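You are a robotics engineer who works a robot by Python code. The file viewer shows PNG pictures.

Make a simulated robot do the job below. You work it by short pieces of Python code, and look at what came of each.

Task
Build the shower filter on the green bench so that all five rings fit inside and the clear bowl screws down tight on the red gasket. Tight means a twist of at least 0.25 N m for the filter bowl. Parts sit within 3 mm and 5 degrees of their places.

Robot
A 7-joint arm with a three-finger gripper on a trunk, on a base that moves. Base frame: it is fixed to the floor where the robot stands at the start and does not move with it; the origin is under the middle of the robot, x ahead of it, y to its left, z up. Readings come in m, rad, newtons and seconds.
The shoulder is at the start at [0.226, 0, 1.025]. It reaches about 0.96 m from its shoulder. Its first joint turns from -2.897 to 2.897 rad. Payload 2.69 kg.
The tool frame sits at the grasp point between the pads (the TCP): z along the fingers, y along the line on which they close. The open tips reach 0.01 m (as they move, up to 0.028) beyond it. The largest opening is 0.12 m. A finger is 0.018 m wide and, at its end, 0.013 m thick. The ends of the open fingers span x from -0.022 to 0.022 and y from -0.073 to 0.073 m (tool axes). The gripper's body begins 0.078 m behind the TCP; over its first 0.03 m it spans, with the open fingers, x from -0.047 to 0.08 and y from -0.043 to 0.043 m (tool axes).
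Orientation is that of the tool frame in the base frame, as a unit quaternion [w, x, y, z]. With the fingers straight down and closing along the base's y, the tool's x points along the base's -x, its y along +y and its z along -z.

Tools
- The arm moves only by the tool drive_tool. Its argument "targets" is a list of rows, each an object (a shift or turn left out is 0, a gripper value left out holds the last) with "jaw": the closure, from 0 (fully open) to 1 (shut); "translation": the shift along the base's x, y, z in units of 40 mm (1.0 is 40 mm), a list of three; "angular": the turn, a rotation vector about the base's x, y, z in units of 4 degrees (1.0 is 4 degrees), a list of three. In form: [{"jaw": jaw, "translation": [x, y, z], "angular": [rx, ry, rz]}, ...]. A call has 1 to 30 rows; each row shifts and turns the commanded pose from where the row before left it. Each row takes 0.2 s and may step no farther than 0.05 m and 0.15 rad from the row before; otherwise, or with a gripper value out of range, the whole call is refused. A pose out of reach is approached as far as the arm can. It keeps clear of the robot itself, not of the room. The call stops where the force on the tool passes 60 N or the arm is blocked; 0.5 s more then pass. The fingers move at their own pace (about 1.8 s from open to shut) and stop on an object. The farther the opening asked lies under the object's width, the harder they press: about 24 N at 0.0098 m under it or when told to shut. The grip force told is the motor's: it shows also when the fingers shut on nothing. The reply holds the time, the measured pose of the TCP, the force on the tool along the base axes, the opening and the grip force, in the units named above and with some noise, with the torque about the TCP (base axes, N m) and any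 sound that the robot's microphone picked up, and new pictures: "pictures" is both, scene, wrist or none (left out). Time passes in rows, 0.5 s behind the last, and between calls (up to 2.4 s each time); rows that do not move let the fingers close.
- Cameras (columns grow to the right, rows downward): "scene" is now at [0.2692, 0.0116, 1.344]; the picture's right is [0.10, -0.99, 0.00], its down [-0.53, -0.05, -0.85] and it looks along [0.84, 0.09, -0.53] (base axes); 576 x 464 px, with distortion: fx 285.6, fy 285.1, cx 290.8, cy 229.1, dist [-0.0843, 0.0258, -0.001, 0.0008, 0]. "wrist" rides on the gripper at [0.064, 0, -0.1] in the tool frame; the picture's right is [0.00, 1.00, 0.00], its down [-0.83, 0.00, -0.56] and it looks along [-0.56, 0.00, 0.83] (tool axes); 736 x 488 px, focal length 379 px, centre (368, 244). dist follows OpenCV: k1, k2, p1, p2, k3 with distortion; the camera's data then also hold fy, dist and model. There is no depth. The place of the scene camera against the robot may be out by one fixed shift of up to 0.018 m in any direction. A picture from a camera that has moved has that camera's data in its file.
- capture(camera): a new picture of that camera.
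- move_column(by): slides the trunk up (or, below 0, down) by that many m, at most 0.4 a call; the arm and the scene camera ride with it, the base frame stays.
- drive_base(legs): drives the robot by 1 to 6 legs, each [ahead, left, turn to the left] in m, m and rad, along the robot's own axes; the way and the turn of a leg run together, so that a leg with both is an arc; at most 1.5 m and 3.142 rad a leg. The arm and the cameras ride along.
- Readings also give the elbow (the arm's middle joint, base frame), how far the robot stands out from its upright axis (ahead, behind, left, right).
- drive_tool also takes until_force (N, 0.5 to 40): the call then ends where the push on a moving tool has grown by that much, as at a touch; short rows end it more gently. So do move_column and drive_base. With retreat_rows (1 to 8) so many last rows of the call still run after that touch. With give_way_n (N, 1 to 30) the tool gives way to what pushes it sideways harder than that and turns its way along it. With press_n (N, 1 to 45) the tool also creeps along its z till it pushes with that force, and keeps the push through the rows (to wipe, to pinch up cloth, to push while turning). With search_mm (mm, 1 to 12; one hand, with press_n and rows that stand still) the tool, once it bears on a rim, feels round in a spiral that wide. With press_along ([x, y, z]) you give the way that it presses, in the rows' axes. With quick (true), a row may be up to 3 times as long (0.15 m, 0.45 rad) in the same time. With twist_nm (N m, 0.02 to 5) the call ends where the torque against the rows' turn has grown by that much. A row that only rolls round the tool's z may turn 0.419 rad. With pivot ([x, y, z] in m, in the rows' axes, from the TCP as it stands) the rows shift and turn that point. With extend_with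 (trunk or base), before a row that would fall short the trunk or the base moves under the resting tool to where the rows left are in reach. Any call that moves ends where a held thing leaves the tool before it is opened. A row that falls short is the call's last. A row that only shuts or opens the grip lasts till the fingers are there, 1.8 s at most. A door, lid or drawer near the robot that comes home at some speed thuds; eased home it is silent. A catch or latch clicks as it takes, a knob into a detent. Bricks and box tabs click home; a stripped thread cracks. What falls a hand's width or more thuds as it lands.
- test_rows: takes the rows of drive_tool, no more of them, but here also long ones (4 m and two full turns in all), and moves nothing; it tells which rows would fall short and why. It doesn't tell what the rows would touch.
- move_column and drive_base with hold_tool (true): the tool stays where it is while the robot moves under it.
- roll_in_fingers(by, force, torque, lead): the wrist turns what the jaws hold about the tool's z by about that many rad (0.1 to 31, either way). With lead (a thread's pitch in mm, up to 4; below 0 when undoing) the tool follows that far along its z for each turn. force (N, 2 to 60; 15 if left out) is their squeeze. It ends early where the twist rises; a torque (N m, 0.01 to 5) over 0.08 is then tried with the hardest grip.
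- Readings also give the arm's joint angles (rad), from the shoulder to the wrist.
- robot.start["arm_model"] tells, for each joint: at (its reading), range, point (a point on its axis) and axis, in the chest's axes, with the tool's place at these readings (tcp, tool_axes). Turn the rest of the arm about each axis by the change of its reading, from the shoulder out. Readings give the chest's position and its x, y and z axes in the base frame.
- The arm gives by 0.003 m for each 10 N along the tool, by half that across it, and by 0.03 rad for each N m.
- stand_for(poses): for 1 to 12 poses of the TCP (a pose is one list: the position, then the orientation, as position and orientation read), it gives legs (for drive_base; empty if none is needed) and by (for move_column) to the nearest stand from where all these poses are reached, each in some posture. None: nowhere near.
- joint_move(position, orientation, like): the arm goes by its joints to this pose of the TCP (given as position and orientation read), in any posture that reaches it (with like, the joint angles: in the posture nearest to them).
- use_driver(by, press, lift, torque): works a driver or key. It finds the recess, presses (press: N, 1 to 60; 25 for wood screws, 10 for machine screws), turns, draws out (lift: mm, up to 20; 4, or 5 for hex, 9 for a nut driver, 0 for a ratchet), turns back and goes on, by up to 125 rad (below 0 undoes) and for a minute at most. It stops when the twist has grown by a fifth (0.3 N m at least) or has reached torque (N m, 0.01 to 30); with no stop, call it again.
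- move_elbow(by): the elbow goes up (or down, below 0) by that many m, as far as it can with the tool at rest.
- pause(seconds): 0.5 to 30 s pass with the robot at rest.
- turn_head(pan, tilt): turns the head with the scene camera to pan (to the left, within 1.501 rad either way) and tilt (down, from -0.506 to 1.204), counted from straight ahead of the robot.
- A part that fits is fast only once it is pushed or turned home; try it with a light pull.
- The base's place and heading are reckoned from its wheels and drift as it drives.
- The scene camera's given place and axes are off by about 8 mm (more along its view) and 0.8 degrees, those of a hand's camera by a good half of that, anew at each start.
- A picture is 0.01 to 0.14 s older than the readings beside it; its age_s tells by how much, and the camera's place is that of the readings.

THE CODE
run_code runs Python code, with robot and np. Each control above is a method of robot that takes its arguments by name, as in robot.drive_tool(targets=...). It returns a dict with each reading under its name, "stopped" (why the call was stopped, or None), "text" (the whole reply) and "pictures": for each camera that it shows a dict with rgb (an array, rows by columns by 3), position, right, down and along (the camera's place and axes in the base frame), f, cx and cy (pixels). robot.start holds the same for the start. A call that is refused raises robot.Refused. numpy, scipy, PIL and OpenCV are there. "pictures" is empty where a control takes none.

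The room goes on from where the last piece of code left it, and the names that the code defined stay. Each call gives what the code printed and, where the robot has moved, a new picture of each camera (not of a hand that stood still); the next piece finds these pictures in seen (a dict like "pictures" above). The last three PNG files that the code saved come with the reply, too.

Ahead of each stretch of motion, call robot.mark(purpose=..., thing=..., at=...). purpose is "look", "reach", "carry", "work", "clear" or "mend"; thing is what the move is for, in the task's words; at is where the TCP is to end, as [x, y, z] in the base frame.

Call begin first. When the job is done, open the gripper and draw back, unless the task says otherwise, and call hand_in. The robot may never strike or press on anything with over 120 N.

Request:
begin()

```text
The code runs in /workdir/runs/start0.
time: 0.0
position: [0.3162, -0.4211, 0.9987]
orientation: [0.0, 0.0, 1.0, -0.001]
force: [-0.4, -0.5, 0.3]
torque: [0.01, -0.01, 0.02]
gripper_width: 0.1199
finger_force: 0.1
joint angles: [0.438, 1.677, 1.086, 1.89, -1.845, -1.99, -2.414]
elbow: [0.5361, -0.1793, 1.0758]
trunk travel left (down, up): [-0.602, 0.011]
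robot x, y, heading: [0.0003, -0.0018, 0.001]
stands out: [0.606, 0.306, 0.306, 0.503]
chest position: [0.1259, -0.0001, 1.0265]
chest axes: [[1.0, 0.0, 0.0], [0.0, 1.0, 0.0], [0.0, 0.0, 1.0]]
head pan, tilt: [0.101, 0.557]
at 0 s; pictures: scene, wrist
```

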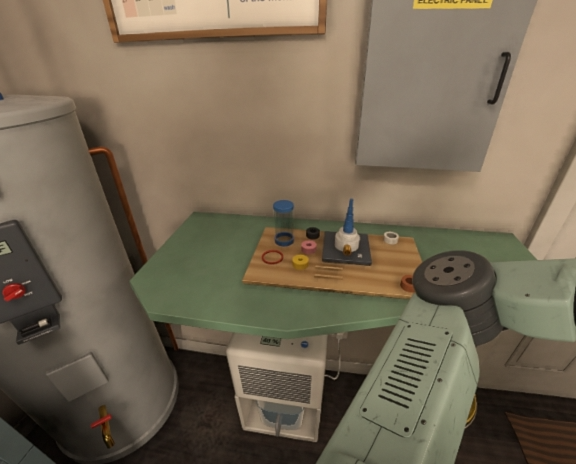

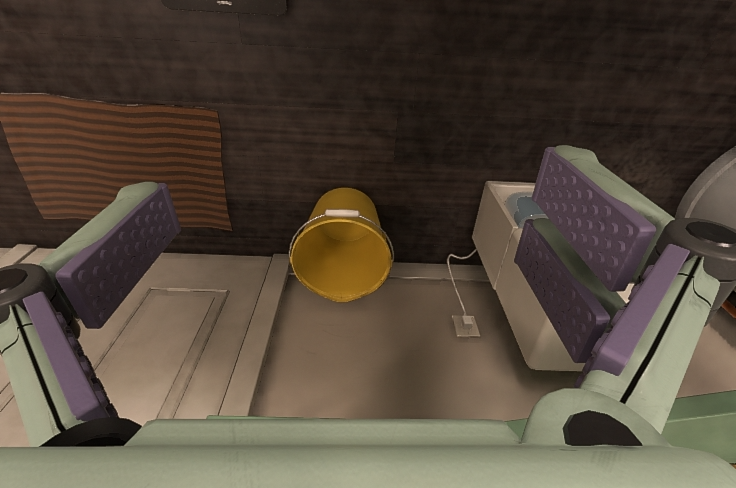

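```python
import cv2, json
from PIL import Image
s=robot.start
for k,v in s.items():
    if k not in('pictures','text'): print(k,v)
for c,p in s['pictures'].items():
    print(c,{k:v for k,v in p.items() if k!='rgb'})
im=s['pictures']['scene']['rgb']
def crop(im,x0,y0,x1,y1,sc,name):
    c=cv2.resize(im[y0:y1,x0:x1],None,fx=sc,fy=sc,interpolation=cv2.INTER_CUBIC)
    Image.fromarray(c).save(name)
crop(im,230,180,440,310,6,'a.png')
```

```text
stopped None
time 0.0
position [0.3162, -0.4211, 0.9987]
orientation [0.0, 0.0, 1.0, -0.001]
force [-0.4, -0.5, 0.3]
torque [0.01, -0.01, 0.02]
gripper_width 0.1199
finger_force 0.1
joint angles [0.438, 1.677, 1.086, 1.89, -1.845, -1.99, -2.414]
elbow [0.5361, -0.1793, 1.0758]
trunk travel left (down, up) [-0.602, 0.011]
robot x, y, heading [0.0003, -0.0018, 0.001]
stands out [0.606, 0.306, 0.306, 0.503]
chest position [0.1259, -0.0001, 1.0265]
chest axes [[1.0, 0.0, 0.0], [0.0, 1.0, 0.0], [0.0, 0.0, 1.0]]
head pan, tilt [0.101, 0.557]
arm_model {'at': [0.4379, 1.67761, 1.08594, 1.88984, -1.84411, -1.9895, -2.41292], 'range': [[-2.86234, 2.86234], [-1.15192, 2.16421], [-2.56563, 2.56563], [0.03491, 2.56563], [-2.86234, 2.86234], [-2.00713, 2.00713], [-3.00197, 3.00197]], 'point': [[0.1, 0.0, 0.1], [0.1, 0.0, 0.0], [0.1973, -0.0455, 0.0115], [0.4094, -0.1793, 0.0547], [0.3564, -0.2722, 0.1103], [0.1896, -0.4211, 0.2098], [0.1895, -0.4211, 0.1398]], 'axis': [[0.0, 0.0, -1.0], [-0.424, -0.9056, 0.0], [0.9005, -0.4216, 0.1066], [-0.1122, -0.4621, -0.8797], [-0.6814, -0.6085, 0.4066], [-0.6661, 0.7459, 0.0], [-0.0001, -0.0001, -1.0]], 'slides': [False, False, False, False, False, False, False], 'tcp': [0.1895, -0.4212, -0.0256], 'tool_axes': [[-1.0, -0.0003, 0.0001], [-0.0003, 1.0, -0.0001], [-0.0001, -0.0001, -1.0]]}
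scene {'position': array([0.2692, 0.0116, 1.344 ]), 'right': array([ 0.1017, -0.9948,  0.    ]), 'down': array([-0.5258, -0.0538, -0.8489]), 'along': array([ 0.8445,  0.0864, -0.5286]), 'f': 285.6, 'cx': 290.8, 'cy': 229.1, 'fy': 285.1, 'dist': array([-0.0843,  0.0258, -0.001 ,  0.0008,  0.    ]), 'model': 'radial', 'age_s': 0.055}
wrist {'position': array([ 0.251 , -0.4224,  1.0998]), 'right': array([-4.6e-03,  1.0e+00, -4.0e-04]), 'down': array([0.832 , 0.0041, 0.5547]), 'along': array([ 0.5547,  0.0022, -0.832 ]), 'f': 379.2, 'cx': 368.0, 'cy': 244.0, 'age_s': 0.046}
at 0 s; pictures: a.png
```

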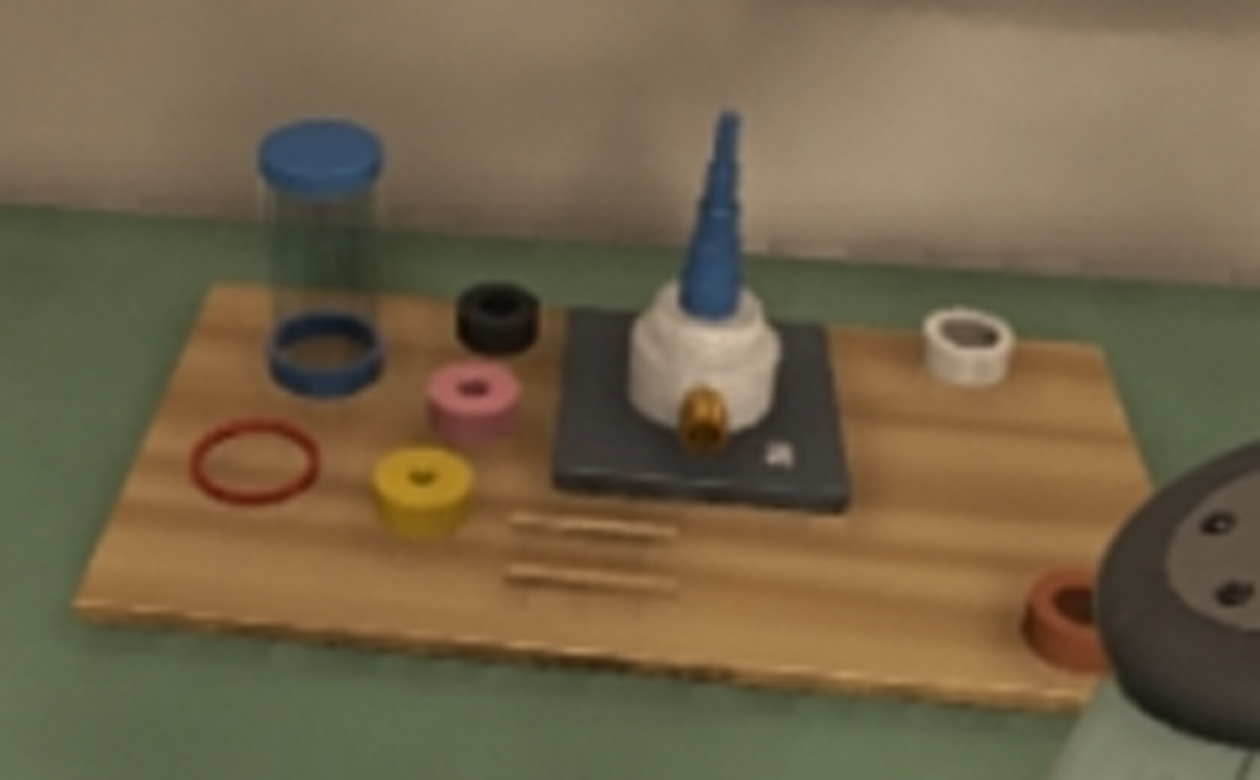

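```python
from scipy.spatial.transform import Rotation as R
def ray(p,u,v):
    f=p['f'];fy=p.get('fy',f)
    if 'dist' in p and p['dist'] is not None:
        K=np.array([[f,0,p['cx']],[0,fy,p['cy']],[0,0,1]])
        x,y=cv2.undistortPoints(np.array([[[u,v]]],float),K,np.array(p['dist'],float))[0,0]
    else: x,y=(u-p['cx'])/f,(v-p['cy'])/fy
    d=x*np.array(p['right'])+y*np.array(p['down'])+np.array(p['along'])
    return d/np.linalg.norm(d)
def atz(p,u,v,z):
    d=ray(p,u,v);o=np.array(p['position']);return o+d*(z-o[2])/d[2]
def atx(p,u,v,x):
    d=ray(p,u,v);o=np.array(p['position']);return o+d*(x-o[0])/d[0]
def proj(p,X):
    X=np.atleast_2d(X)-np.array(p['position'])
    z=X@np.array(p['along']);x=X@np.array(p['right'])/z;y=X@np.array(p['down'])/z
    if 'dist' in p and p['dist'] is not None:
        k1,k2,p1,p2,k3=p['dist'];r2=x*x+y*y;g=1+k1*r2+k2*r2**2+k3*r2**3
        x,y=x*g+2*p1*x*y+p2*(r2+2*x*x),y*g+p1*(r2+2*y*y)+2*p2*x*y
    return np.stack([p['f']*x+p['cx'],p.get('fy',p['f'])*y+p['cy']],-1)
def avg(cam,n=6):
    ps=[robot.capture(camera=cam)['pictures'][cam] for i in range(n)]
    p=dict(ps[-1]);p['rgb']=np.clip(np.mean([q['rgb'].astype(float) for q in ps],0)+.5,0,255).astype(np.uint8)
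    for k in('position','right','down','along'): p[k]=np.mean([q[k] for q in ps],0)
    return p
S0=avg('scene',8)
crop(S0['rgb'],230,180,440,310,6,'a.png')
crop(S0['rgb'],0,0,576,464,2.5,'b.png')
for uv in [(200,352),(345,371),(500,389)]: print(atz(S0,*uv,0))
```

```text
[1.12973697 0.58707573 0.        ]
[ 1.10235575 -0.17588378  0.        ]
[ 1.06201999 -0.92079035  0.        ]
at 0 s; pictures: a.png, b.png
```

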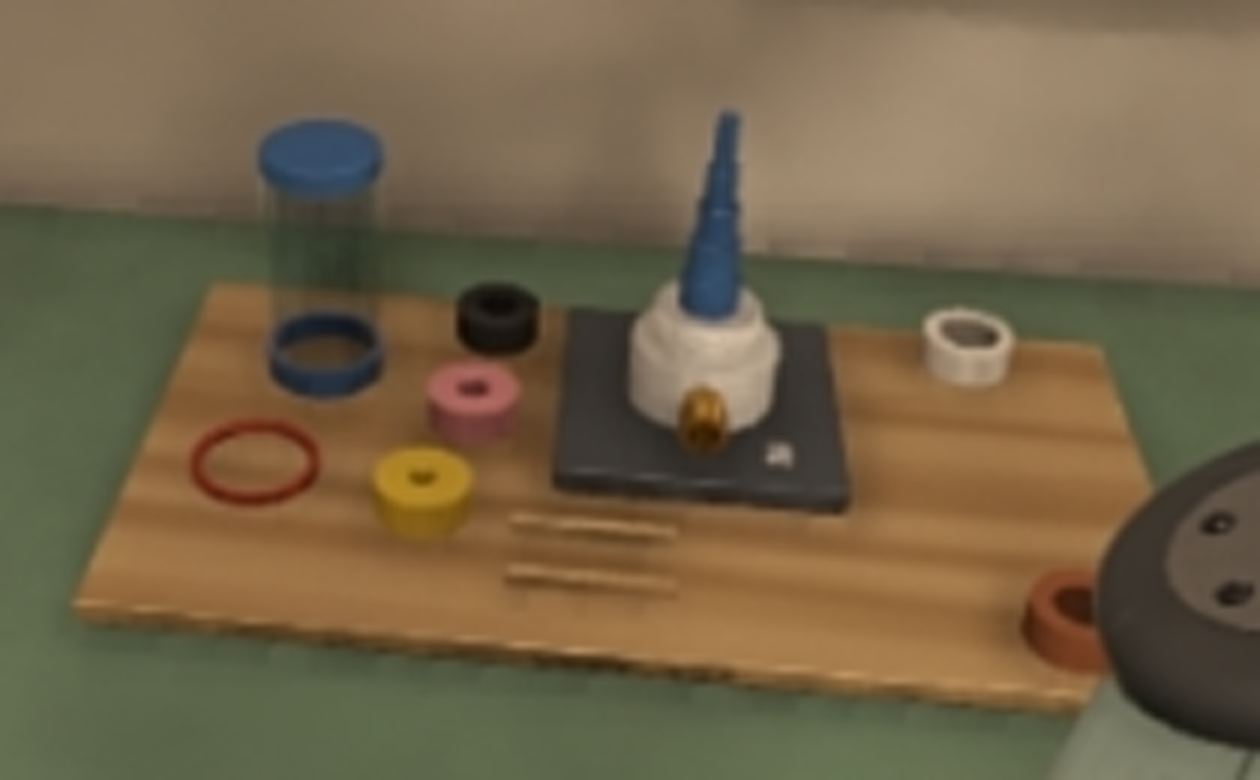

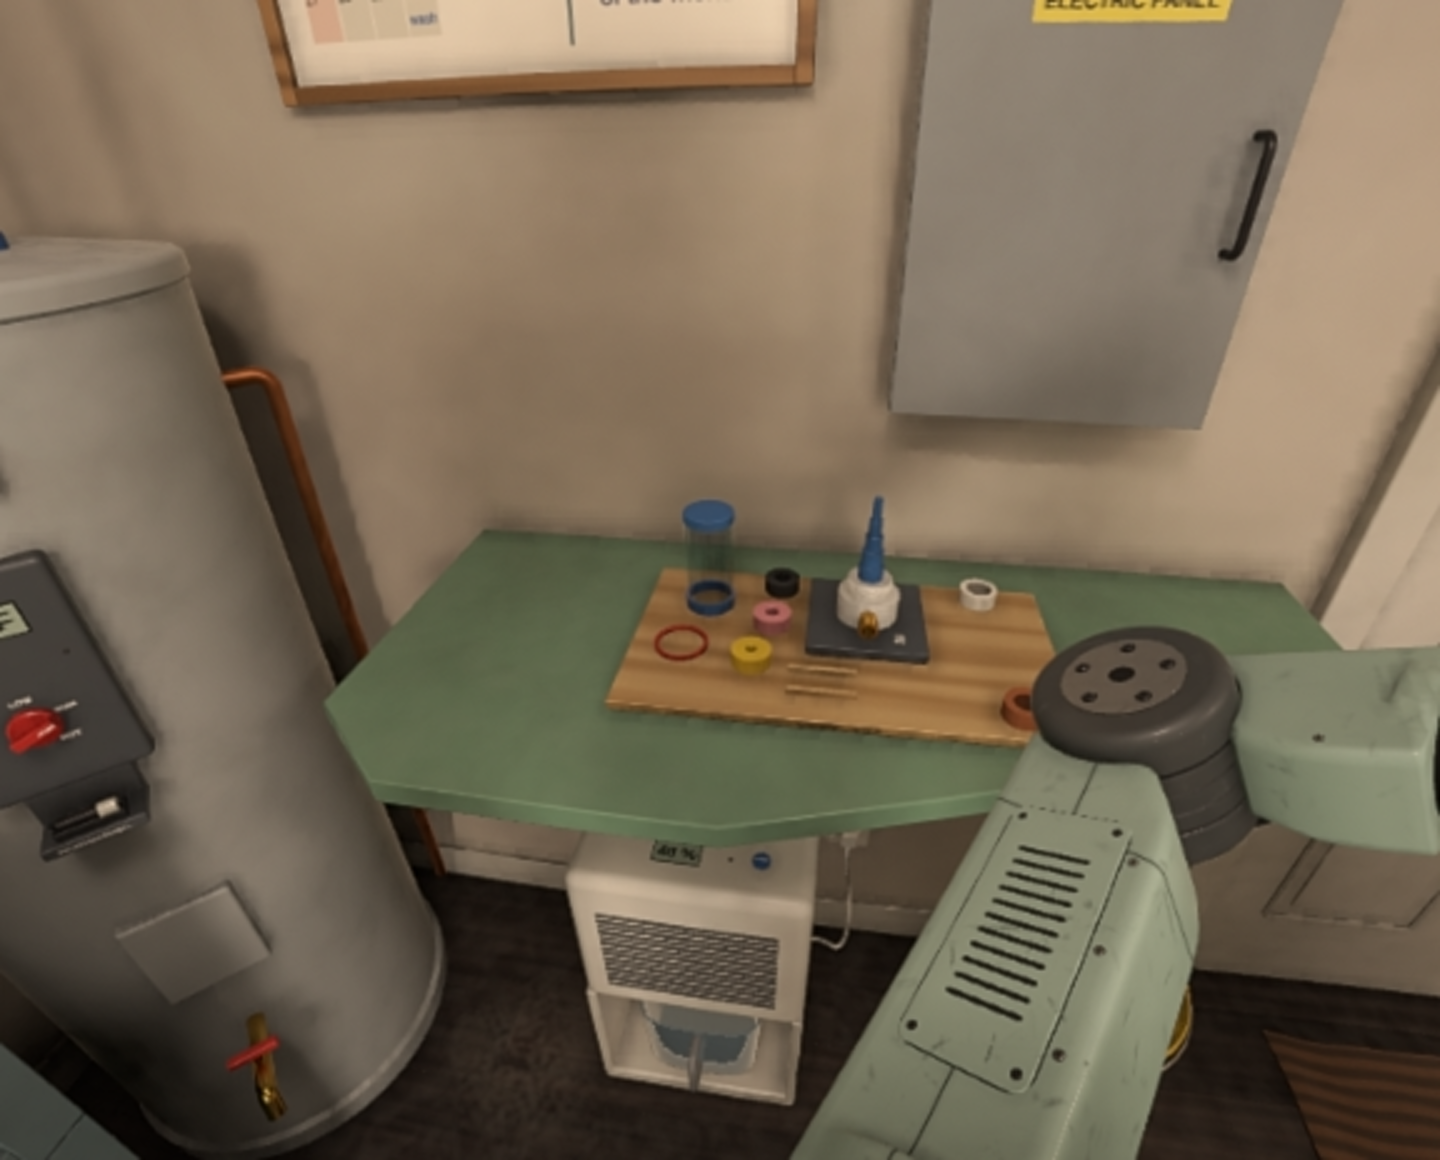

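```python
for uv in [(450/2.5,873/2.5),(570/2.5,890/2.5),(830/2.5,928/2.5),(910/2.5,936/2.5)]: print(atz(S0,*uv,0))
W0=s['pictures']['wrist']
for uv in [(400,279),(470,281),(292,277)]: print('w',atz(W0,*uv,0))
for x in (1.11,1.14):
  for uv in [(485/2.5,531/2.5),(1280/2.5,583/2.5)]: print(atx(S0,*uv,x))
def c6(u,v): return (230+(u+.5)/6-.5,180+(v+.5)/6-.5)
for z in (0.84,0.86):
  print(z)
  for n,uv,h in [('gasket',(255,462),0.002),('bowl',(326,362),0),('black',(498,305),.02),('pink',(474,388),.02),('yellow',(423,476),.02),('white',(968,333),.02),('orange',(1078,600),.02),('head',(703,385),.01),('b1',(75,605),0),('b2',(213,285),0),('b3',(1100,345),0)]:
    print(n,atz(S0,*c6(*uv),z+h).round(3))
  print('front',atz(S0,715/2.5,827/2.5,z-.01),atz(S0,370/2.5,785/2.5,z-.01))
```

```text
[1.1323913  0.70149254 0.        ]
[1.12471447 0.43119605 0.        ]
[ 1.09546139 -0.11086562  0.        ]
[ 1.0918657  -0.26929728  0.        ]
w [ 1.13990635 -0.29990823  0.        ]
w [ 1.14816771 -0.03846916  0.        ]
w [ 1.13239711 -0.7000915   0.        ]
[1.11       0.44197783 0.86548886]
[ 1.11       -0.6464725   0.84789842]
[1.14       0.45733385 0.84841543]
[ 1.14       -0.66995273  0.83019737]
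0.84
gasket [0.916 0.132 0.842]
bowl [1.008 0.109 0.84 ]
black [1.042 0.021 0.86 ]
pink [0.963 0.03  0.86 ]
yellow [0.891 0.05  0.86 ]
white [ 1.039 -0.225  0.86 ]
orange [ 0.832 -0.232  0.86 ]
head [ 0.992 -0.085  0.85 ]
b1 [0.81  0.194 0.84 ]
b2 [1.078 0.182 0.84 ]
b3 [ 1.066 -0.304  0.84 ]
front [0.6711581  0.06330665 0.83      ] [0.68007972 0.39078146 0.83      ]
0.86
gasket [0.891 0.127 0.862]
bowl [0.979 0.105 0.86 ]
black [1.01  0.021 0.88 ]
pink [0.935 0.029 0.88 ]
yellow [0.865 0.048 0.88 ]
white [ 1.007 -0.215  0.88 ]
orange [ 0.809 -0.222  0.88 ]
head [ 0.963 -0.081  0.87 ]
b1 [0.788 0.187 0.86 ]
b2 [1.046 0.175 0.86 ]
b3 [ 1.034 -0.292  0.86 ]
front [0.65551771 0.06129472 0.85      ] [0.66409218 0.37602732 0.85      ]
at 0 s; pictures: none, as the robot has not moved
```

```python
AM=s['arm_model']
q0=np.array(AM['at']);PT=np.array(AM['point']);AX=np.array(AM['axis']);AX/=np.linalg.norm(AX,axis=1)[:,None];RG=np.array(AM['range'])
T0=np.array(AM['tcp']);R0=np.array(AM['tool_axes']).T
def fk(q):
    Rm=np.eye(3);t=np.zeros(3);pts=[]
    for i in range(7):
        pts.append(Rm@PT[i]+t)
        Ri=R.from_rotvec(AX[i]*(q[i]-q0[i])).as_matrix()
        t=t+Rm@(PT[i]-Ri@PT[i]);Rm=Rm@Ri
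    return Rm@T0+t,Rm@R0,np.array(pts)
def Rdown(yaw=0,pitch=0):
    return (R.from_euler('z',yaw,degrees=True)*R.from_euler('y',pitch,degrees=True)*R.from_quat([0,1,0,0]))
def wq(r): x,y,z,w=r.as_quat();return [float(w),float(x),float(y),float(z)]
def rq(q): return R.from_quat([q[1],q[2],q[3],q[0]])
P=[[0.89,0.127,0.88],[0.98,0.105,0.98],[1.01,0.02,0.885],[0.865,0.048,0.885],[1.007,-0.215,0.885],[0.81,-0.22,0.885],[0.963,-0.08,0.95],[0.963,-0.08,1.19],[0.98,0.105,1.19]]
print(robot.stand_for(poses=[p+wq(Rdown()) for p in P])['text'])
from scipy.optimize import least_squares
def ik(p,r,qi,chest,w=0.002):
    def res(q):
        t,Rm,_=fk(q)
        return np.r_[t+chest-p,0.3*(R.from_matrix(Rm)*r.inv()).as_rotvec(),w*(q-qi)]
    o=least_squares(res,np.clip(qi,RG[:,0]+1e-3,RG[:,1]-1e-3),bounds=(RG[:,0],RG[:,1]))
    return o.x,np.linalg.norm(o.fun[:6])
for dx in (0.18,0.25):
  ch=np.array([0.1259+dx,0,1.0265]);print(dx)
  for p in P:
    q,e=ik(np.array(p),Rdown(),q0,ch);print(p,q.round(2),round(e,4),(fk(q)[2][3]+ch).round(2))
```

```text
legs: None
by: None
0.18
[0.89, 0.127, 0.88] [-1.09  1.42  1.21  1.78 -1.49 -1.95 -0.65] 0.0 [0.6  0.3  0.99]
[0.98, 0.105, 0.98] [-0.8   1.64  1.14  1.31 -1.52 -2.01 -0.51] 0.0 [0.68 0.24 1.06]
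[1.01, 0.02, 0.885] [-0.68  1.56  1.3   1.32 -1.49 -1.83 -0.63] 0.0 [0.71 0.2  1.03]
[0.865, 0.048, 0.885] [-0.99  1.38  1.18  1.92 -1.51 -2.01 -0.88] 0.0 [0.63 0.28 0.97]
[1.007, -0.215, 0.885] [-0.21  1.6   1.34  1.13 -1.5  -1.79 -0.92] 0.0 [0.76 0.04 1.04]
[0.81, -0.22, 0.885] [-0.41  1.43  1.22  1.92 -1.56 -1.94 -1.49] 0.0 [0.75 0.11 0.99]
[0.963, -0.08, 0.95] [-0.55  1.58  1.17  1.45 -1.54 -1.97 -0.9 ] 0.0 [0.73 0.16 1.05]
[0.963, -0.08, 1.19] [-0.44  2.16  1.37  0.94 -1.98 -2.01 -0.67] 0.0184 [0.69 0.09 1.23]
[0.98, 0.105, 1.19] [-0.68  2.16  1.43  0.82 -1.95 -2.01 -0.27] 0.0202 [0.66 0.16 1.23]
0.25
[0.89, 0.127, 0.88] [-1.23  1.36  1.18  2.02 -1.54 -2.01 -0.75] 0.0 [0.63 0.32 0.96]
[0.98, 0.105, 0.98] [-0.98  1.62  1.13  1.62 -1.65 -2.01 -0.67] 0.0 [0.7  0.28 1.06]
[1.01, 0.02, 0.885] [-0.82  1.48  1.24  1.64 -1.5  -1.9  -0.8 ] 0.0 [0.75 0.24 1.01]
[0.865, 0.048, 0.885] [-1.12  1.37  1.18  2.15 -1.61 -2.01 -1.01] 0.0 [0.66 0.3  0.97]
[1.007, -0.215, 0.885] [-0.33  1.54  1.29  1.47 -1.51 -1.84 -1.13] 0.0 [0.83 0.08 1.02]
[0.81, -0.22, 0.885] [-0.4   1.38  1.19  2.13 -1.61 -2.   -1.7 ] 0.0 [0.82 0.11 0.97]
[0.963, -0.08, 0.95] [-0.65  1.54  1.13  1.74 -1.62 -2.01 -1.09] 0.0 [0.78 0.19 1.03]
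[0.963, -0.08, 1.19] [-0.63  2.16  1.21  1.26 -2.09 -2.01 -0.87] 0.0132 [0.73 0.15 1.24]
[0.98, 0.105, 1.19] [-0.94  2.16  1.25  1.17 -2.05 -2.01 -0.45] 0.0147 [0.68 0.22 1.24]
at 0 s; pictures: scene, wrist
```

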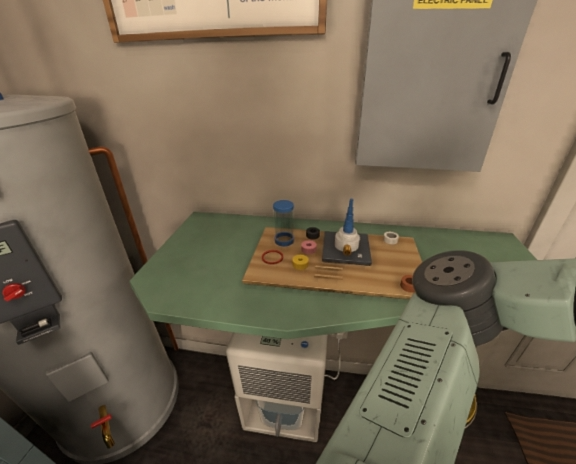

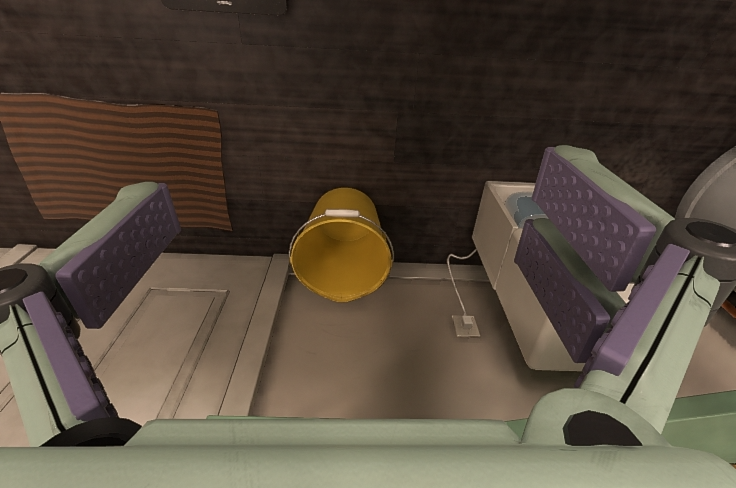

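```python
print('post top',atx(S0,*c6(729,113),0.963),'neck top',atx(S0,*c6(710,303),0.963),'bowl top',atx(S0,*c6(321,150),0.979))
from scipy.optimize import minimize
ch=np.array([0.1259,0,1.0265])
for d in (0.25,0.3,0.35,0.4,0.45,0.5,0.55,0.6):
    q,e=ik(np.array([0.226+d,0,1.1]),Rdown(),q0,ch)
    def con(q):
        t,Rm,_=fk(q);return np.r_[(t+ch)[:2]-[0.226+d,0],(R.from_matrix(Rm)*Rdown().inv()).as_rotvec()]
    o=minimize(lambda q:-fk(q)[0][2],q,bounds=RG,constraints={'type':'eq','fun':con},method='SLSQP')
    print(d,round(-o.fun+ch[2],3),o.x.round(2),(fk(o.x)[2][3]+ch).round(2))
for z in (1.12,1.14,1.16,1.17):
    print(z,robot.stand_for(poses=[[0.963,-0.08,z]+wq(Rdown())])['text'])
```

```text
post top [ 0.963      -0.0775592   1.01552976] neck top [ 0.963      -0.07948878  0.91667718] bowl top [0.979      0.10597097 0.97943816]
0.25 1.193 [-1.33  2.16  0.68  1.91 -2.53 -2.01 -1.09] [0.31 0.27 1.25]
0.3 1.189 [-1.23  2.16  0.8   1.82 -2.42 -2.01 -1.04] [0.35 0.26 1.25]
0.35 1.184 [-1.12  2.16  0.92  1.71 -2.33 -2.01 -0.97] [0.38 0.25 1.25]
0.4 1.179 [-1.01  2.16  1.03  1.58 -2.24 -2.01 -0.89] [0.4  0.23 1.24]
0.45 1.174 [-0.9   2.16  1.14  1.42 -2.16 -2.01 -0.79] [0.43 0.21 1.24]
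0.5 1.169 [-0.77  2.16  1.26  1.24 -2.09 -2.01 -0.69] [0.46 0.18 1.24]
0.55 1.164 [-0.61  2.16  1.39  1.01 -2.02 -2.01 -0.55] [0.49 0.14 1.23]
0.6 1.157 [-0.4   2.16  1.6   0.68 -1.99 -2.01 -0.36] [0.52 0.08 1.23]
1.12 legs: [[0.3, 0.0, 0.0]]
by: 0.0
1.14 legs: [[0.3, 0.0, 0.0]]
by: 0.0
1.16 legs: [[0.3, 0.0, 0.0]]
by: 0.0
1.17 legs: [[0.3, -0.075, 0.0]]
by: 0.0
at 0 s; pictures: scene, wrist
```

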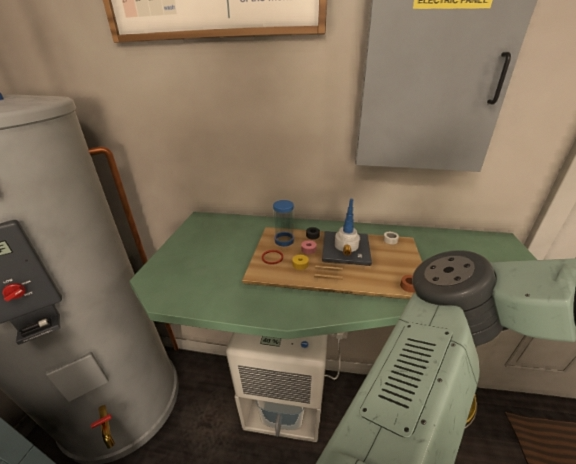

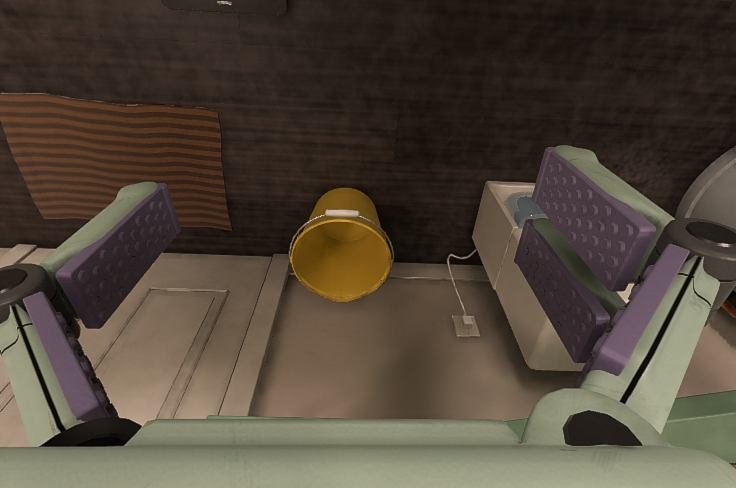

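```python
robot.mark(purpose="reach",thing="shower filter parts on the green bench",at=[0.566,-0.421,0.999])
r=robot.drive_base(legs=[[0.25,0,0]]);print(r['text'])
S1=avg('scene',8)
print({k:v for k,v in S1.items() if k!='rgb'})
crop(S1['rgb'],210,210,490,410,5,'a.png')
```

```text
time: 2.1
position: [0.5574, -0.4204, 1.0005]
orientation: [0.0, 0.002, 1.0, 0.0]
force: [0.9, 0.3, 0.6]
torque: [0.01, -0.01, -0.01]
gripper_width: 0.1199
finger_force: 0.1
joint angles: [0.438, 1.677, 1.086, 1.89, -1.845, -1.99, -2.414]
elbow: [0.7761, -0.1791, 1.0802]
trunk travel left (down, up): [-0.602, 0.011]
robot x, y, heading: [0.2465, 0.004, -0.007]
stands out: [0.607, 0.306, 0.306, 0.503]
chest position: [0.3704, 0.002, 1.0254]
chest axes: [[1.0, -0.0051, -0.0004], [0.0051, 1.0, 0.0], [0.0004, 0.0, 1.0]]
head pan, tilt: [0.101, 0.557]
{'position': array([0.5132, 0.0127, 1.3439]), 'right': array([ 9.660e-02, -9.953e-01, -1.000e-04]), 'down': array([-0.5265, -0.0511, -0.8487]), 'along': array([ 0.8447,  0.082 , -0.5289]), 'f': 285.6, 'cx': 290.8, 'cy': 229.1, 'fy': 285.1, 'dist': array([-0.0843,  0.0258, -0.001 ,  0.0008,  0.    ]), 'model': 'radial', 'age_s': 0.025}
at 2 s; pictures: scene, wrist, a.png
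```

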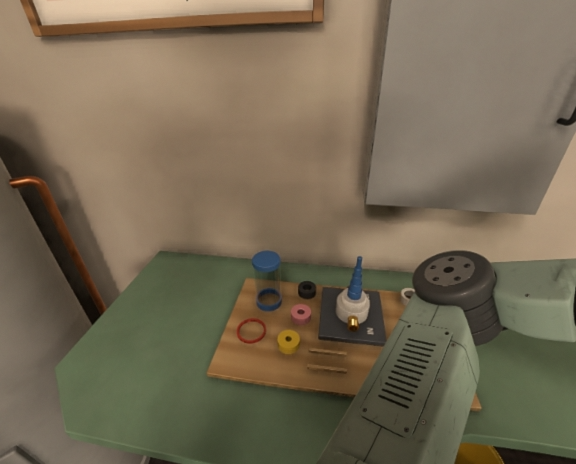

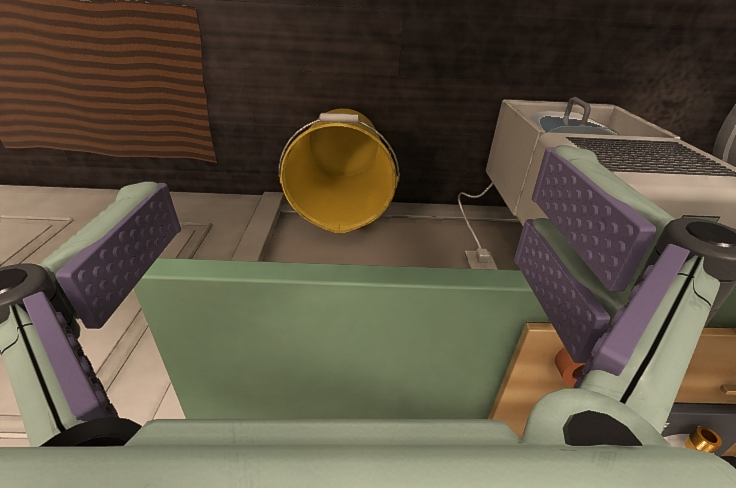

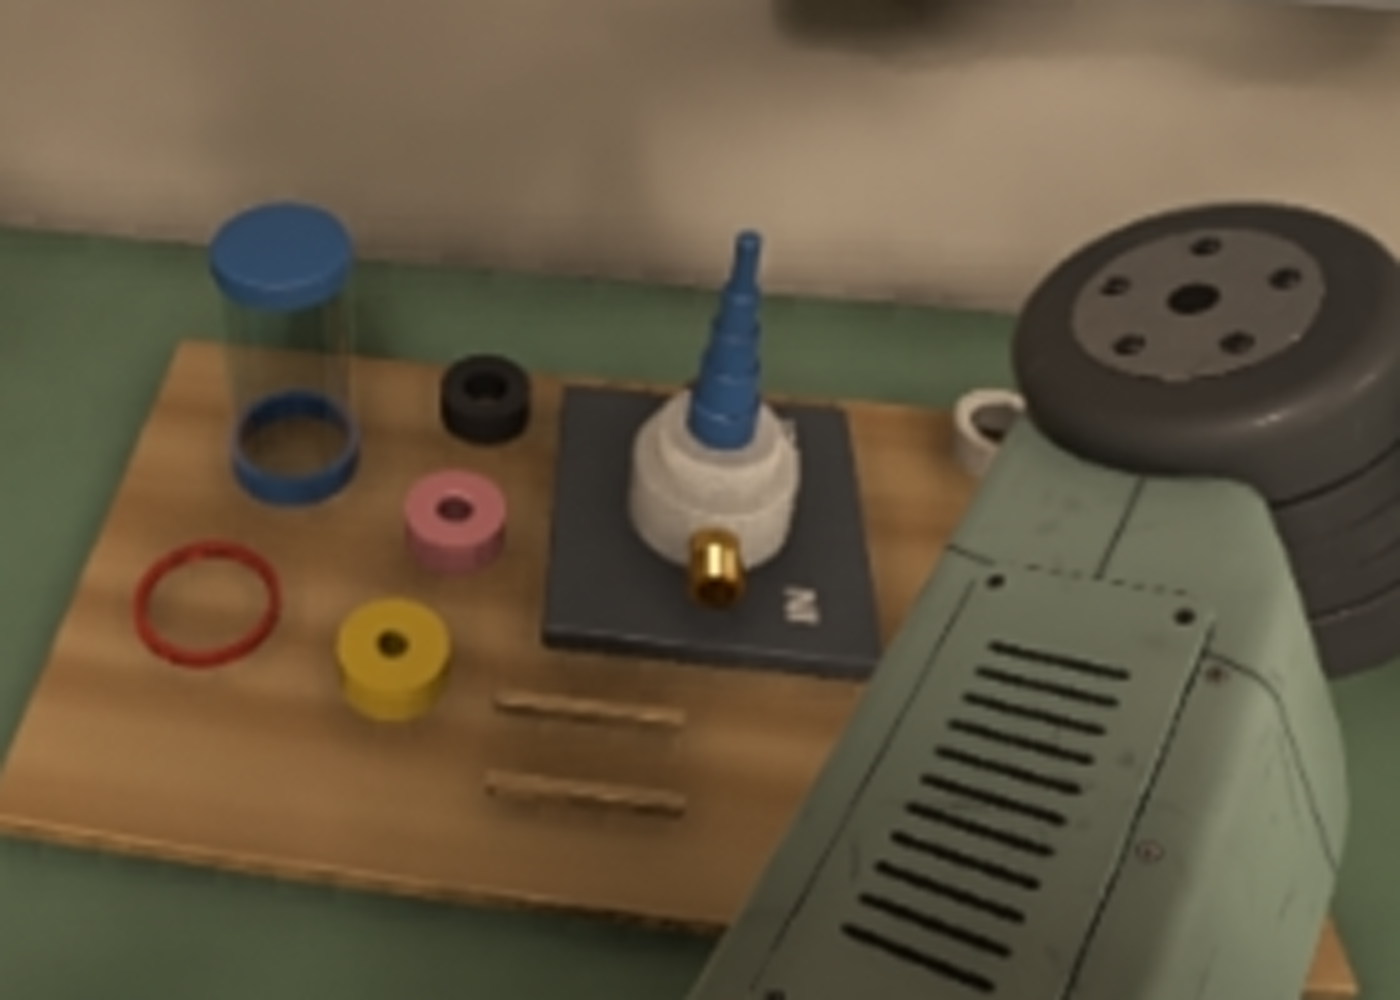

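```python
def tri(obs):
    A=np.zeros((3,3));b=np.zeros(3)
    for p,uv in obs:
        d=ray(p,*uv);M=np.eye(3)-np.outer(d,d);A+=M;b+=M@np.array(p['position'])
    X=np.linalg.solve(A,b)
    return X.round(4),[ (proj(p,X)[0]-uv).round(1).tolist() for p,uv in obs]
def c5(u,v): return (210+(u+.5)/5-.5,210+(v+.5)/5-.5)
for n,a,b in [('gasket',(255,462),(208,603)),('bowltop',(321,148),(282,246)),('black',(498,303),(485,386)),('pink',(474,388),(454,509)),('yellow',(423,476),(392,643)),('post',(729,115),(749,237)),('b2',(213,285),(181,343)),('plateFL',(556,480),(544,633)),('IN',(780,455),(801,605)),('rail',(508,572),(488,780))]:
    print(n,tri([(S0,c6(*a)),(S1,c5(*b))]))
print('panel',tri([(S0,(357,164.5)),(S1,(366,204))]),tri([(S0,(480,171)),(S1,(536,214))]))
W1=avg('wrist',4)
print('board FR',tri([(W1,(526,325)),(S1,(481,407))]))
print('port',tri([(W1,(708,436)),(S1,c5(717,588))]))
crop(S1['rgb'],320,245,390,345,12,'a.png')
```

```text
gasket (array([0.8732, 0.1255, 0.8758]), [[-0.5, -0.1], [0.7, 0.2]])
bowltop (array([0.9595, 0.1047, 0.9908]), [[-0.5, -0.1], [0.7, 0.2]])
black (array([0.9907, 0.0218, 0.8931]), [[-0.5, -0.0], [0.6, 0.1]])
pink (array([0.918 , 0.0304, 0.8917]), [[-0.7, -0.1], [0.9, 0.1]])
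yellow (array([0.8501, 0.0489, 0.8917]), [[-0.7, -0.1], [1.0, 0.1]])
post (array([ 0.9354, -0.073 ,  1.0274]), [[-0.5, 0.1], [0.7, -0.1]])
b2 (array([1.0289, 0.1727, 0.8713]), [[-0.4, -0.1], [0.5, 0.2]])
plateFL (array([ 0.871 , -0.0083,  0.8775]), [[-0.8, -0.0], [1.0, 0.1]])
IN (array([ 0.8849, -0.1067,  0.8877]), [[-0.5, 0.1], [0.7, -0.1]])
rail (array([0.8046, 0.0104, 0.8802]), [[-0.7, -0.0], [1.0, 0.1]])
panel (array([ 1.049 , -0.0923,  1.0792]), [[-0.6, 0.2], [0.8, -0.2]]) (array([ 1.0226, -0.4186,  1.0875]), [[0.2, -0.2], [-0.3, 0.3]])
board FR (array([ 0.7579, -0.2755,  0.853 ]), [[-2.7, 9.0], [-1.1, 5.5]])
port (array([ 0.8813, -0.0698,  0.8881]), [[-1.6, 7.0], [-1.4, 3.5]])
at 2 s; pictures: a.png
```

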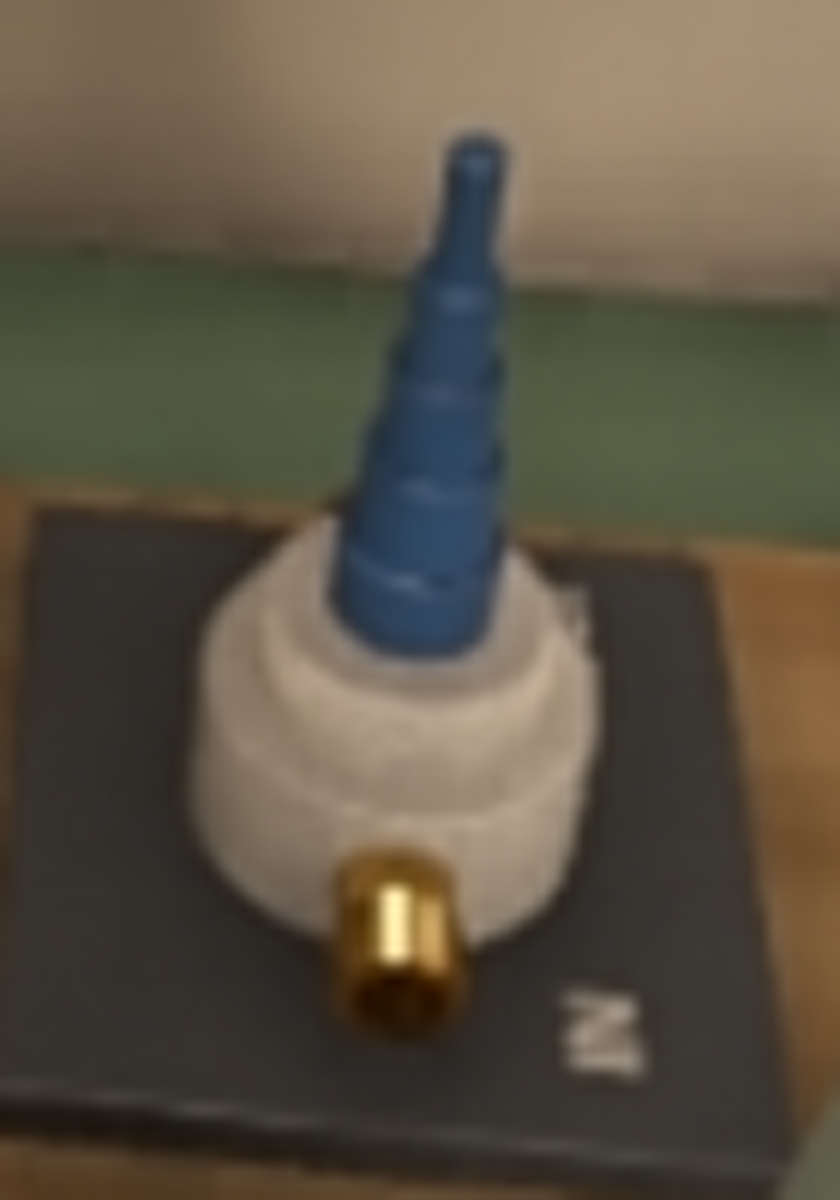

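```python
from scipy.interpolate import PchipInterpolator
from scipy.spatial.transform import Slerp
def state(n=6):
    rs=[robot.capture(camera='wrist') for i in range(n)]
    return rs
rs=state(5)
print(rs[0].keys())
for x in rs: print(x.get('position'),x.get('orientation'),x['pictures']['wrist']['position'],x['pictures']['wrist']['along'])
def mkrows(p0,r0,wps,r1=None,jaw=None,step=0.04,astep=0.12,ease=True,nmin=1):
    P=np.array([p0]+list(wps),float);d=np.r_[0,np.cumsum(np.linalg.norm(np.diff(P,axis=0),axis=1)+1e-9)]
    f=PchipInterpolator(d,P);r1=r0 if r1 is None else r1
    rv=(r1*r0.inv()).as_rotvec()
    n=max(nmin,int(np.ceil(d[-1]/step)),int(np.ceil(np.linalg.norm(rv)/astep)))
    w=np.ones(n)
    if ease and n>=2: w=np.r_[.5,np.ones(n-1),.5]
    t=np.r_[0,np.cumsum(w)]/w.sum();Q=f(t*d[-1]);rows=[]
    for i in range(len(w)):
        row={'translation':((Q[i+1]-Q[i])/0.04).tolist(),'angular':(np.degrees(rv)*(t[i+1]-t[i])/4).tolist()}
        if jaw is not None: row['jaw']=float(jaw)
        rows.append(row)
    return rows
rows=mkrows(r['position'],rq(r['orientation']),[[0.77,-0.2,1.02],[0.84,-0.02,1.02],[0.868,0.125,0.97]],Rdown())
print(robot.test_rows(targets=rows)['text'])
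```

```text
dict_keys(['stopped', 'text', 'taken', 'pictures'])
None None [ 0.4924 -0.4203  1.1001] [ 5.549e-01  7.000e-04 -8.319e-01]
None None [ 0.4924 -0.4203  1.1001] [ 5.549e-01  7.000e-04 -8.319e-01]
None None [ 0.4924 -0.4203  1.1001] [ 5.549e-01  7.000e-04 -8.319e-01]
None None [ 0.4924 -0.4203  1.1001] [ 5.549e-01  7.000e-04 -8.319e-01]
None None [ 0.4924 -0.4203  1.1001] [ 5.549e-01  7.000e-04 -8.319e-01]
every row is in reach
at 2 s; pictures: scene, wrist
```

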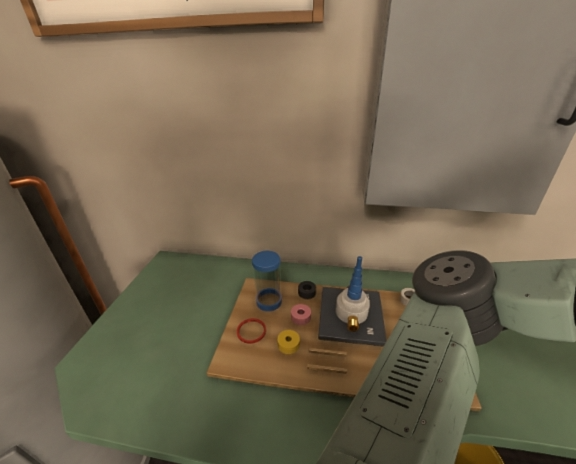

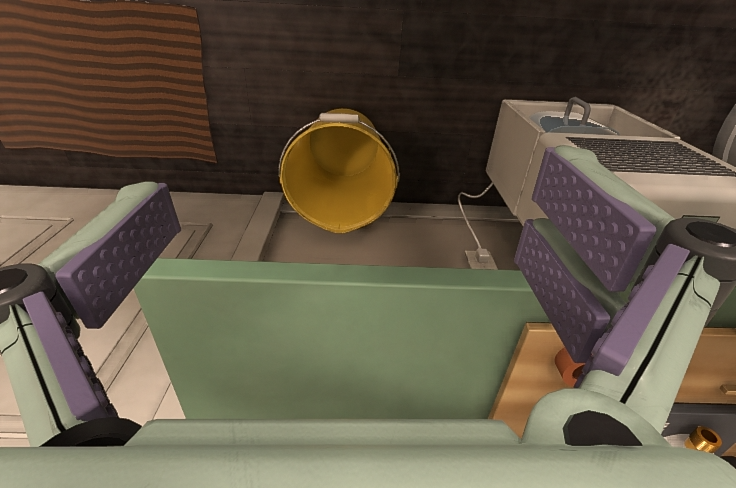

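```python
CP=np.array([0.5572,-0.4203,1.0]);CR=rq(r['orientation']);LOG=[]
def show(r):
    print({k:r[k] for k in ('stopped','time','position','orientation','force','torque','gripper_width','finger_force','joint angles','elbow','trunk travel left (down, up)') if k in r})
    known=('time','position','orientation','force:','torque','gripper_width','finger_force','joint angles','elbow','trunk travel','robot x','stands out','chest','head pan')
    for l in r['text'].split('\n'):
        if not l.startswith(known): print('  >',l)
def go(wps,r1=None,jaw=None,step=0.04,astep=0.12,ease=True,hold=0,nmin=1,quiet=False,**kw):
    global CP,CR,last
    rows=mkrows(CP,CR,wps,r1,jaw,step,astep,ease,nmin)+[{}]*hold
    last=robot.drive_tool(targets=rows,**kw);LOG.append(last)
    if last['stopped']:
        CP=np.array(last['position']);CR=rq(last['orientation']) if r1 is not None else CR
    else:
        CP=np.array(wps[-1],float);CR=CR if r1 is None else r1
    if not quiet: show(last);print('cmd',CP.round(4),'err',(np.array(last['position'])-CP).round(4))
    return last
V={}
def snap(name,n=4):
    p=avg('wrist',n);p['tcp']=np.array(last['position']);p['quat']=last['orientation'];p['cmd']=CP.copy();p['cr']=CR;p['w']=last['gripper_width'];p['q']=last['joint angles'];V[name]=p
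    print(name,p['position'].round(4),p['along'].round(4),p['right'].round(4));return p
robot.mark(purpose="reach",thing="red gasket",at=[0.875,0.125,0.895])
go([[0.70,-0.30,1.015],[0.81,-0.14,1.02]],Rdown())
p=snap('A');crop(p['rgb'],0,0,736,488,2,'a.png')
```

```text
{'stopped': None, 'time': 4.8, 'position': [0.812, -0.1406, 1.0199], 'orientation': [0.0, 0.002, 1.0, -0.001], 'force': [0.7, 1.2, 0.6], 'torque': [-0.01, -0.04, -0.01], 'gripper_width': 0.1199, 'finger_force': 0.1, 'joint angles': [-0.724, 1.881, 1.1, 2.049, -2.077, -1.815, -1.463], 'elbow': [0.7447, 0.2006, 1.15], 'trunk travel left (down, up)': [-0.602, 0.011]}
  > joints allow a turn about the tool's z of: [4.538, -1.571]
cmd [ 0.81 -0.14  1.02] err [ 0.002  -0.0006 -0.0001]
A [ 0.748 -0.139  1.12 ] [ 0.5556 -0.0018 -0.8315] [ 2.2e-03  1.0e+00 -7.0e-04]
at 5 s; pictures: scene, wrist, a.png
```

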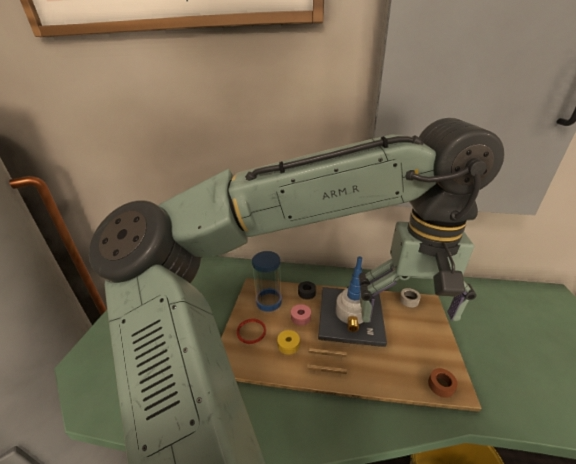

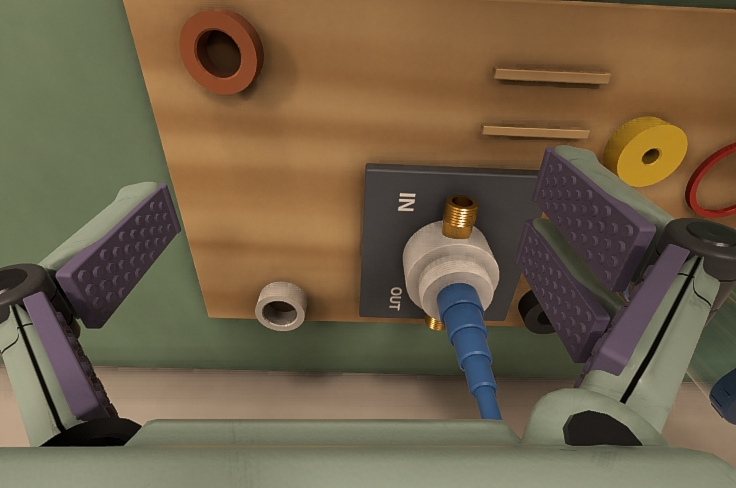

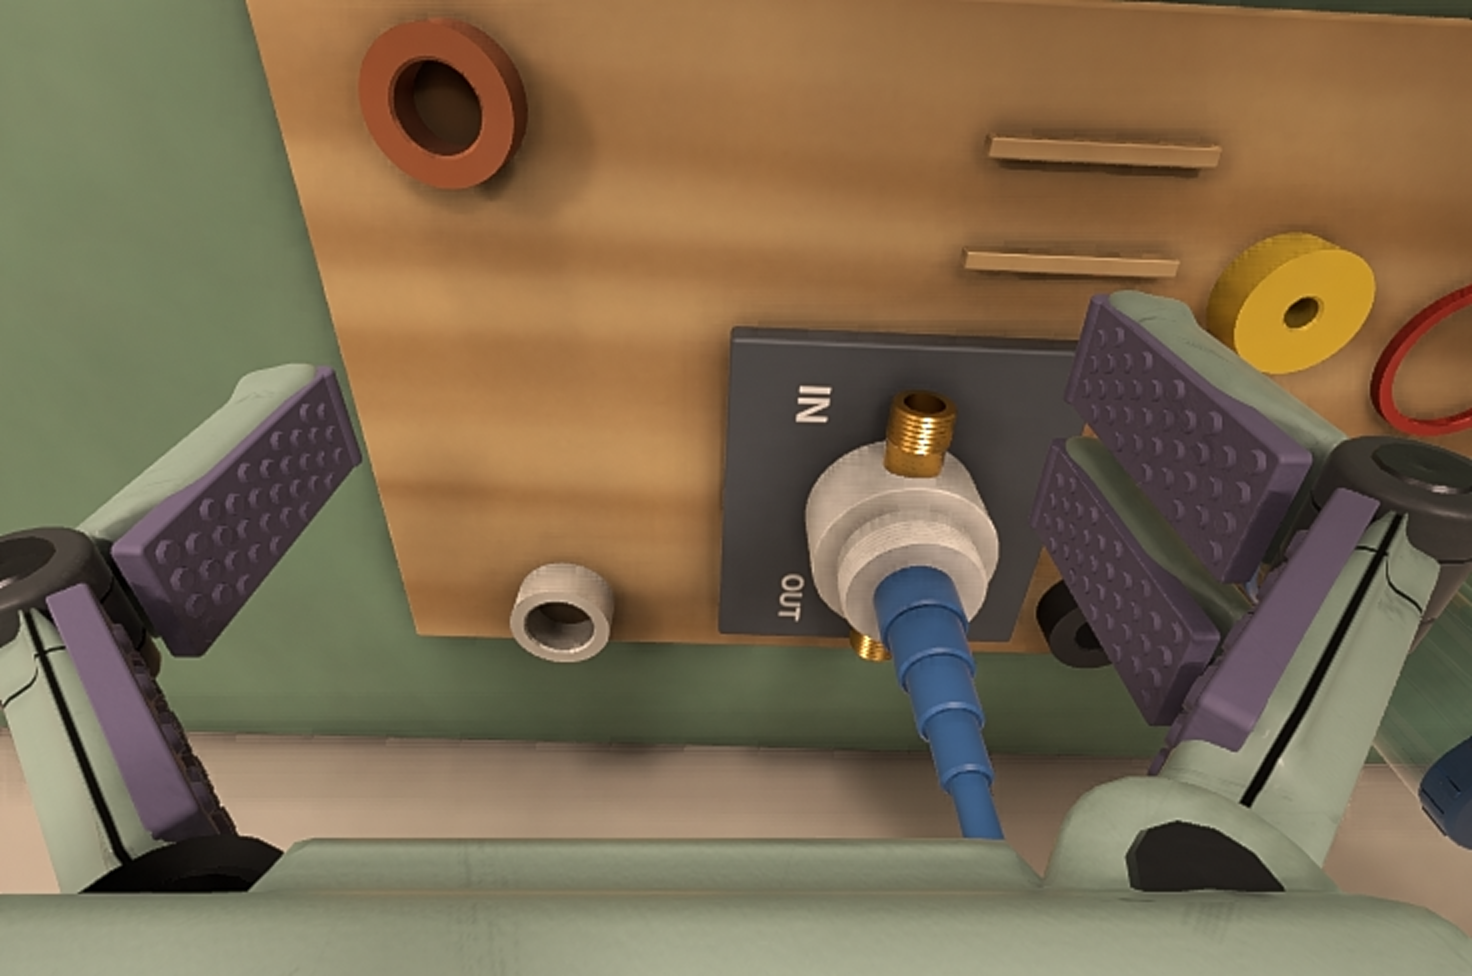

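```python
S2=avg('scene',6)
go([[0.845,0.02,1.005]],Rdown())
p=snap('B');crop(p['rgb'],0,0,736,488,2,'a.png')
```

```text
{'stopped': None, 'time': 6.5, 'position': [0.8449, 0.0191, 1.0042], 'orientation': [0.0, 0.002, 1.0, -0.001], 'force': [-0.2, 0.3, -0.2], 'torque': [0.01, -0.02, 0.04], 'gripper_width': 0.1199, 'finger_force': 0.1, 'joint angles': [-1.168, 1.88, 1.143, 2.056, -2.054, -1.778, -1.007], 'elbow': [0.633, 0.2983, 1.1498], 'trunk travel left (down, up)': [-0.602, 0.011]}
  > joints allow a turn about the tool's z of: [4.014, -1.047]
cmd [0.845 0.02  1.005] err [-0.0001 -0.0009 -0.0008]
B [0.7824 0.0196 1.104 ] [ 0.5558 -0.0029 -0.8314] [ 0.0018  1.     -0.0022]
at 6 s; pictures: scene, wrist, a.png
```

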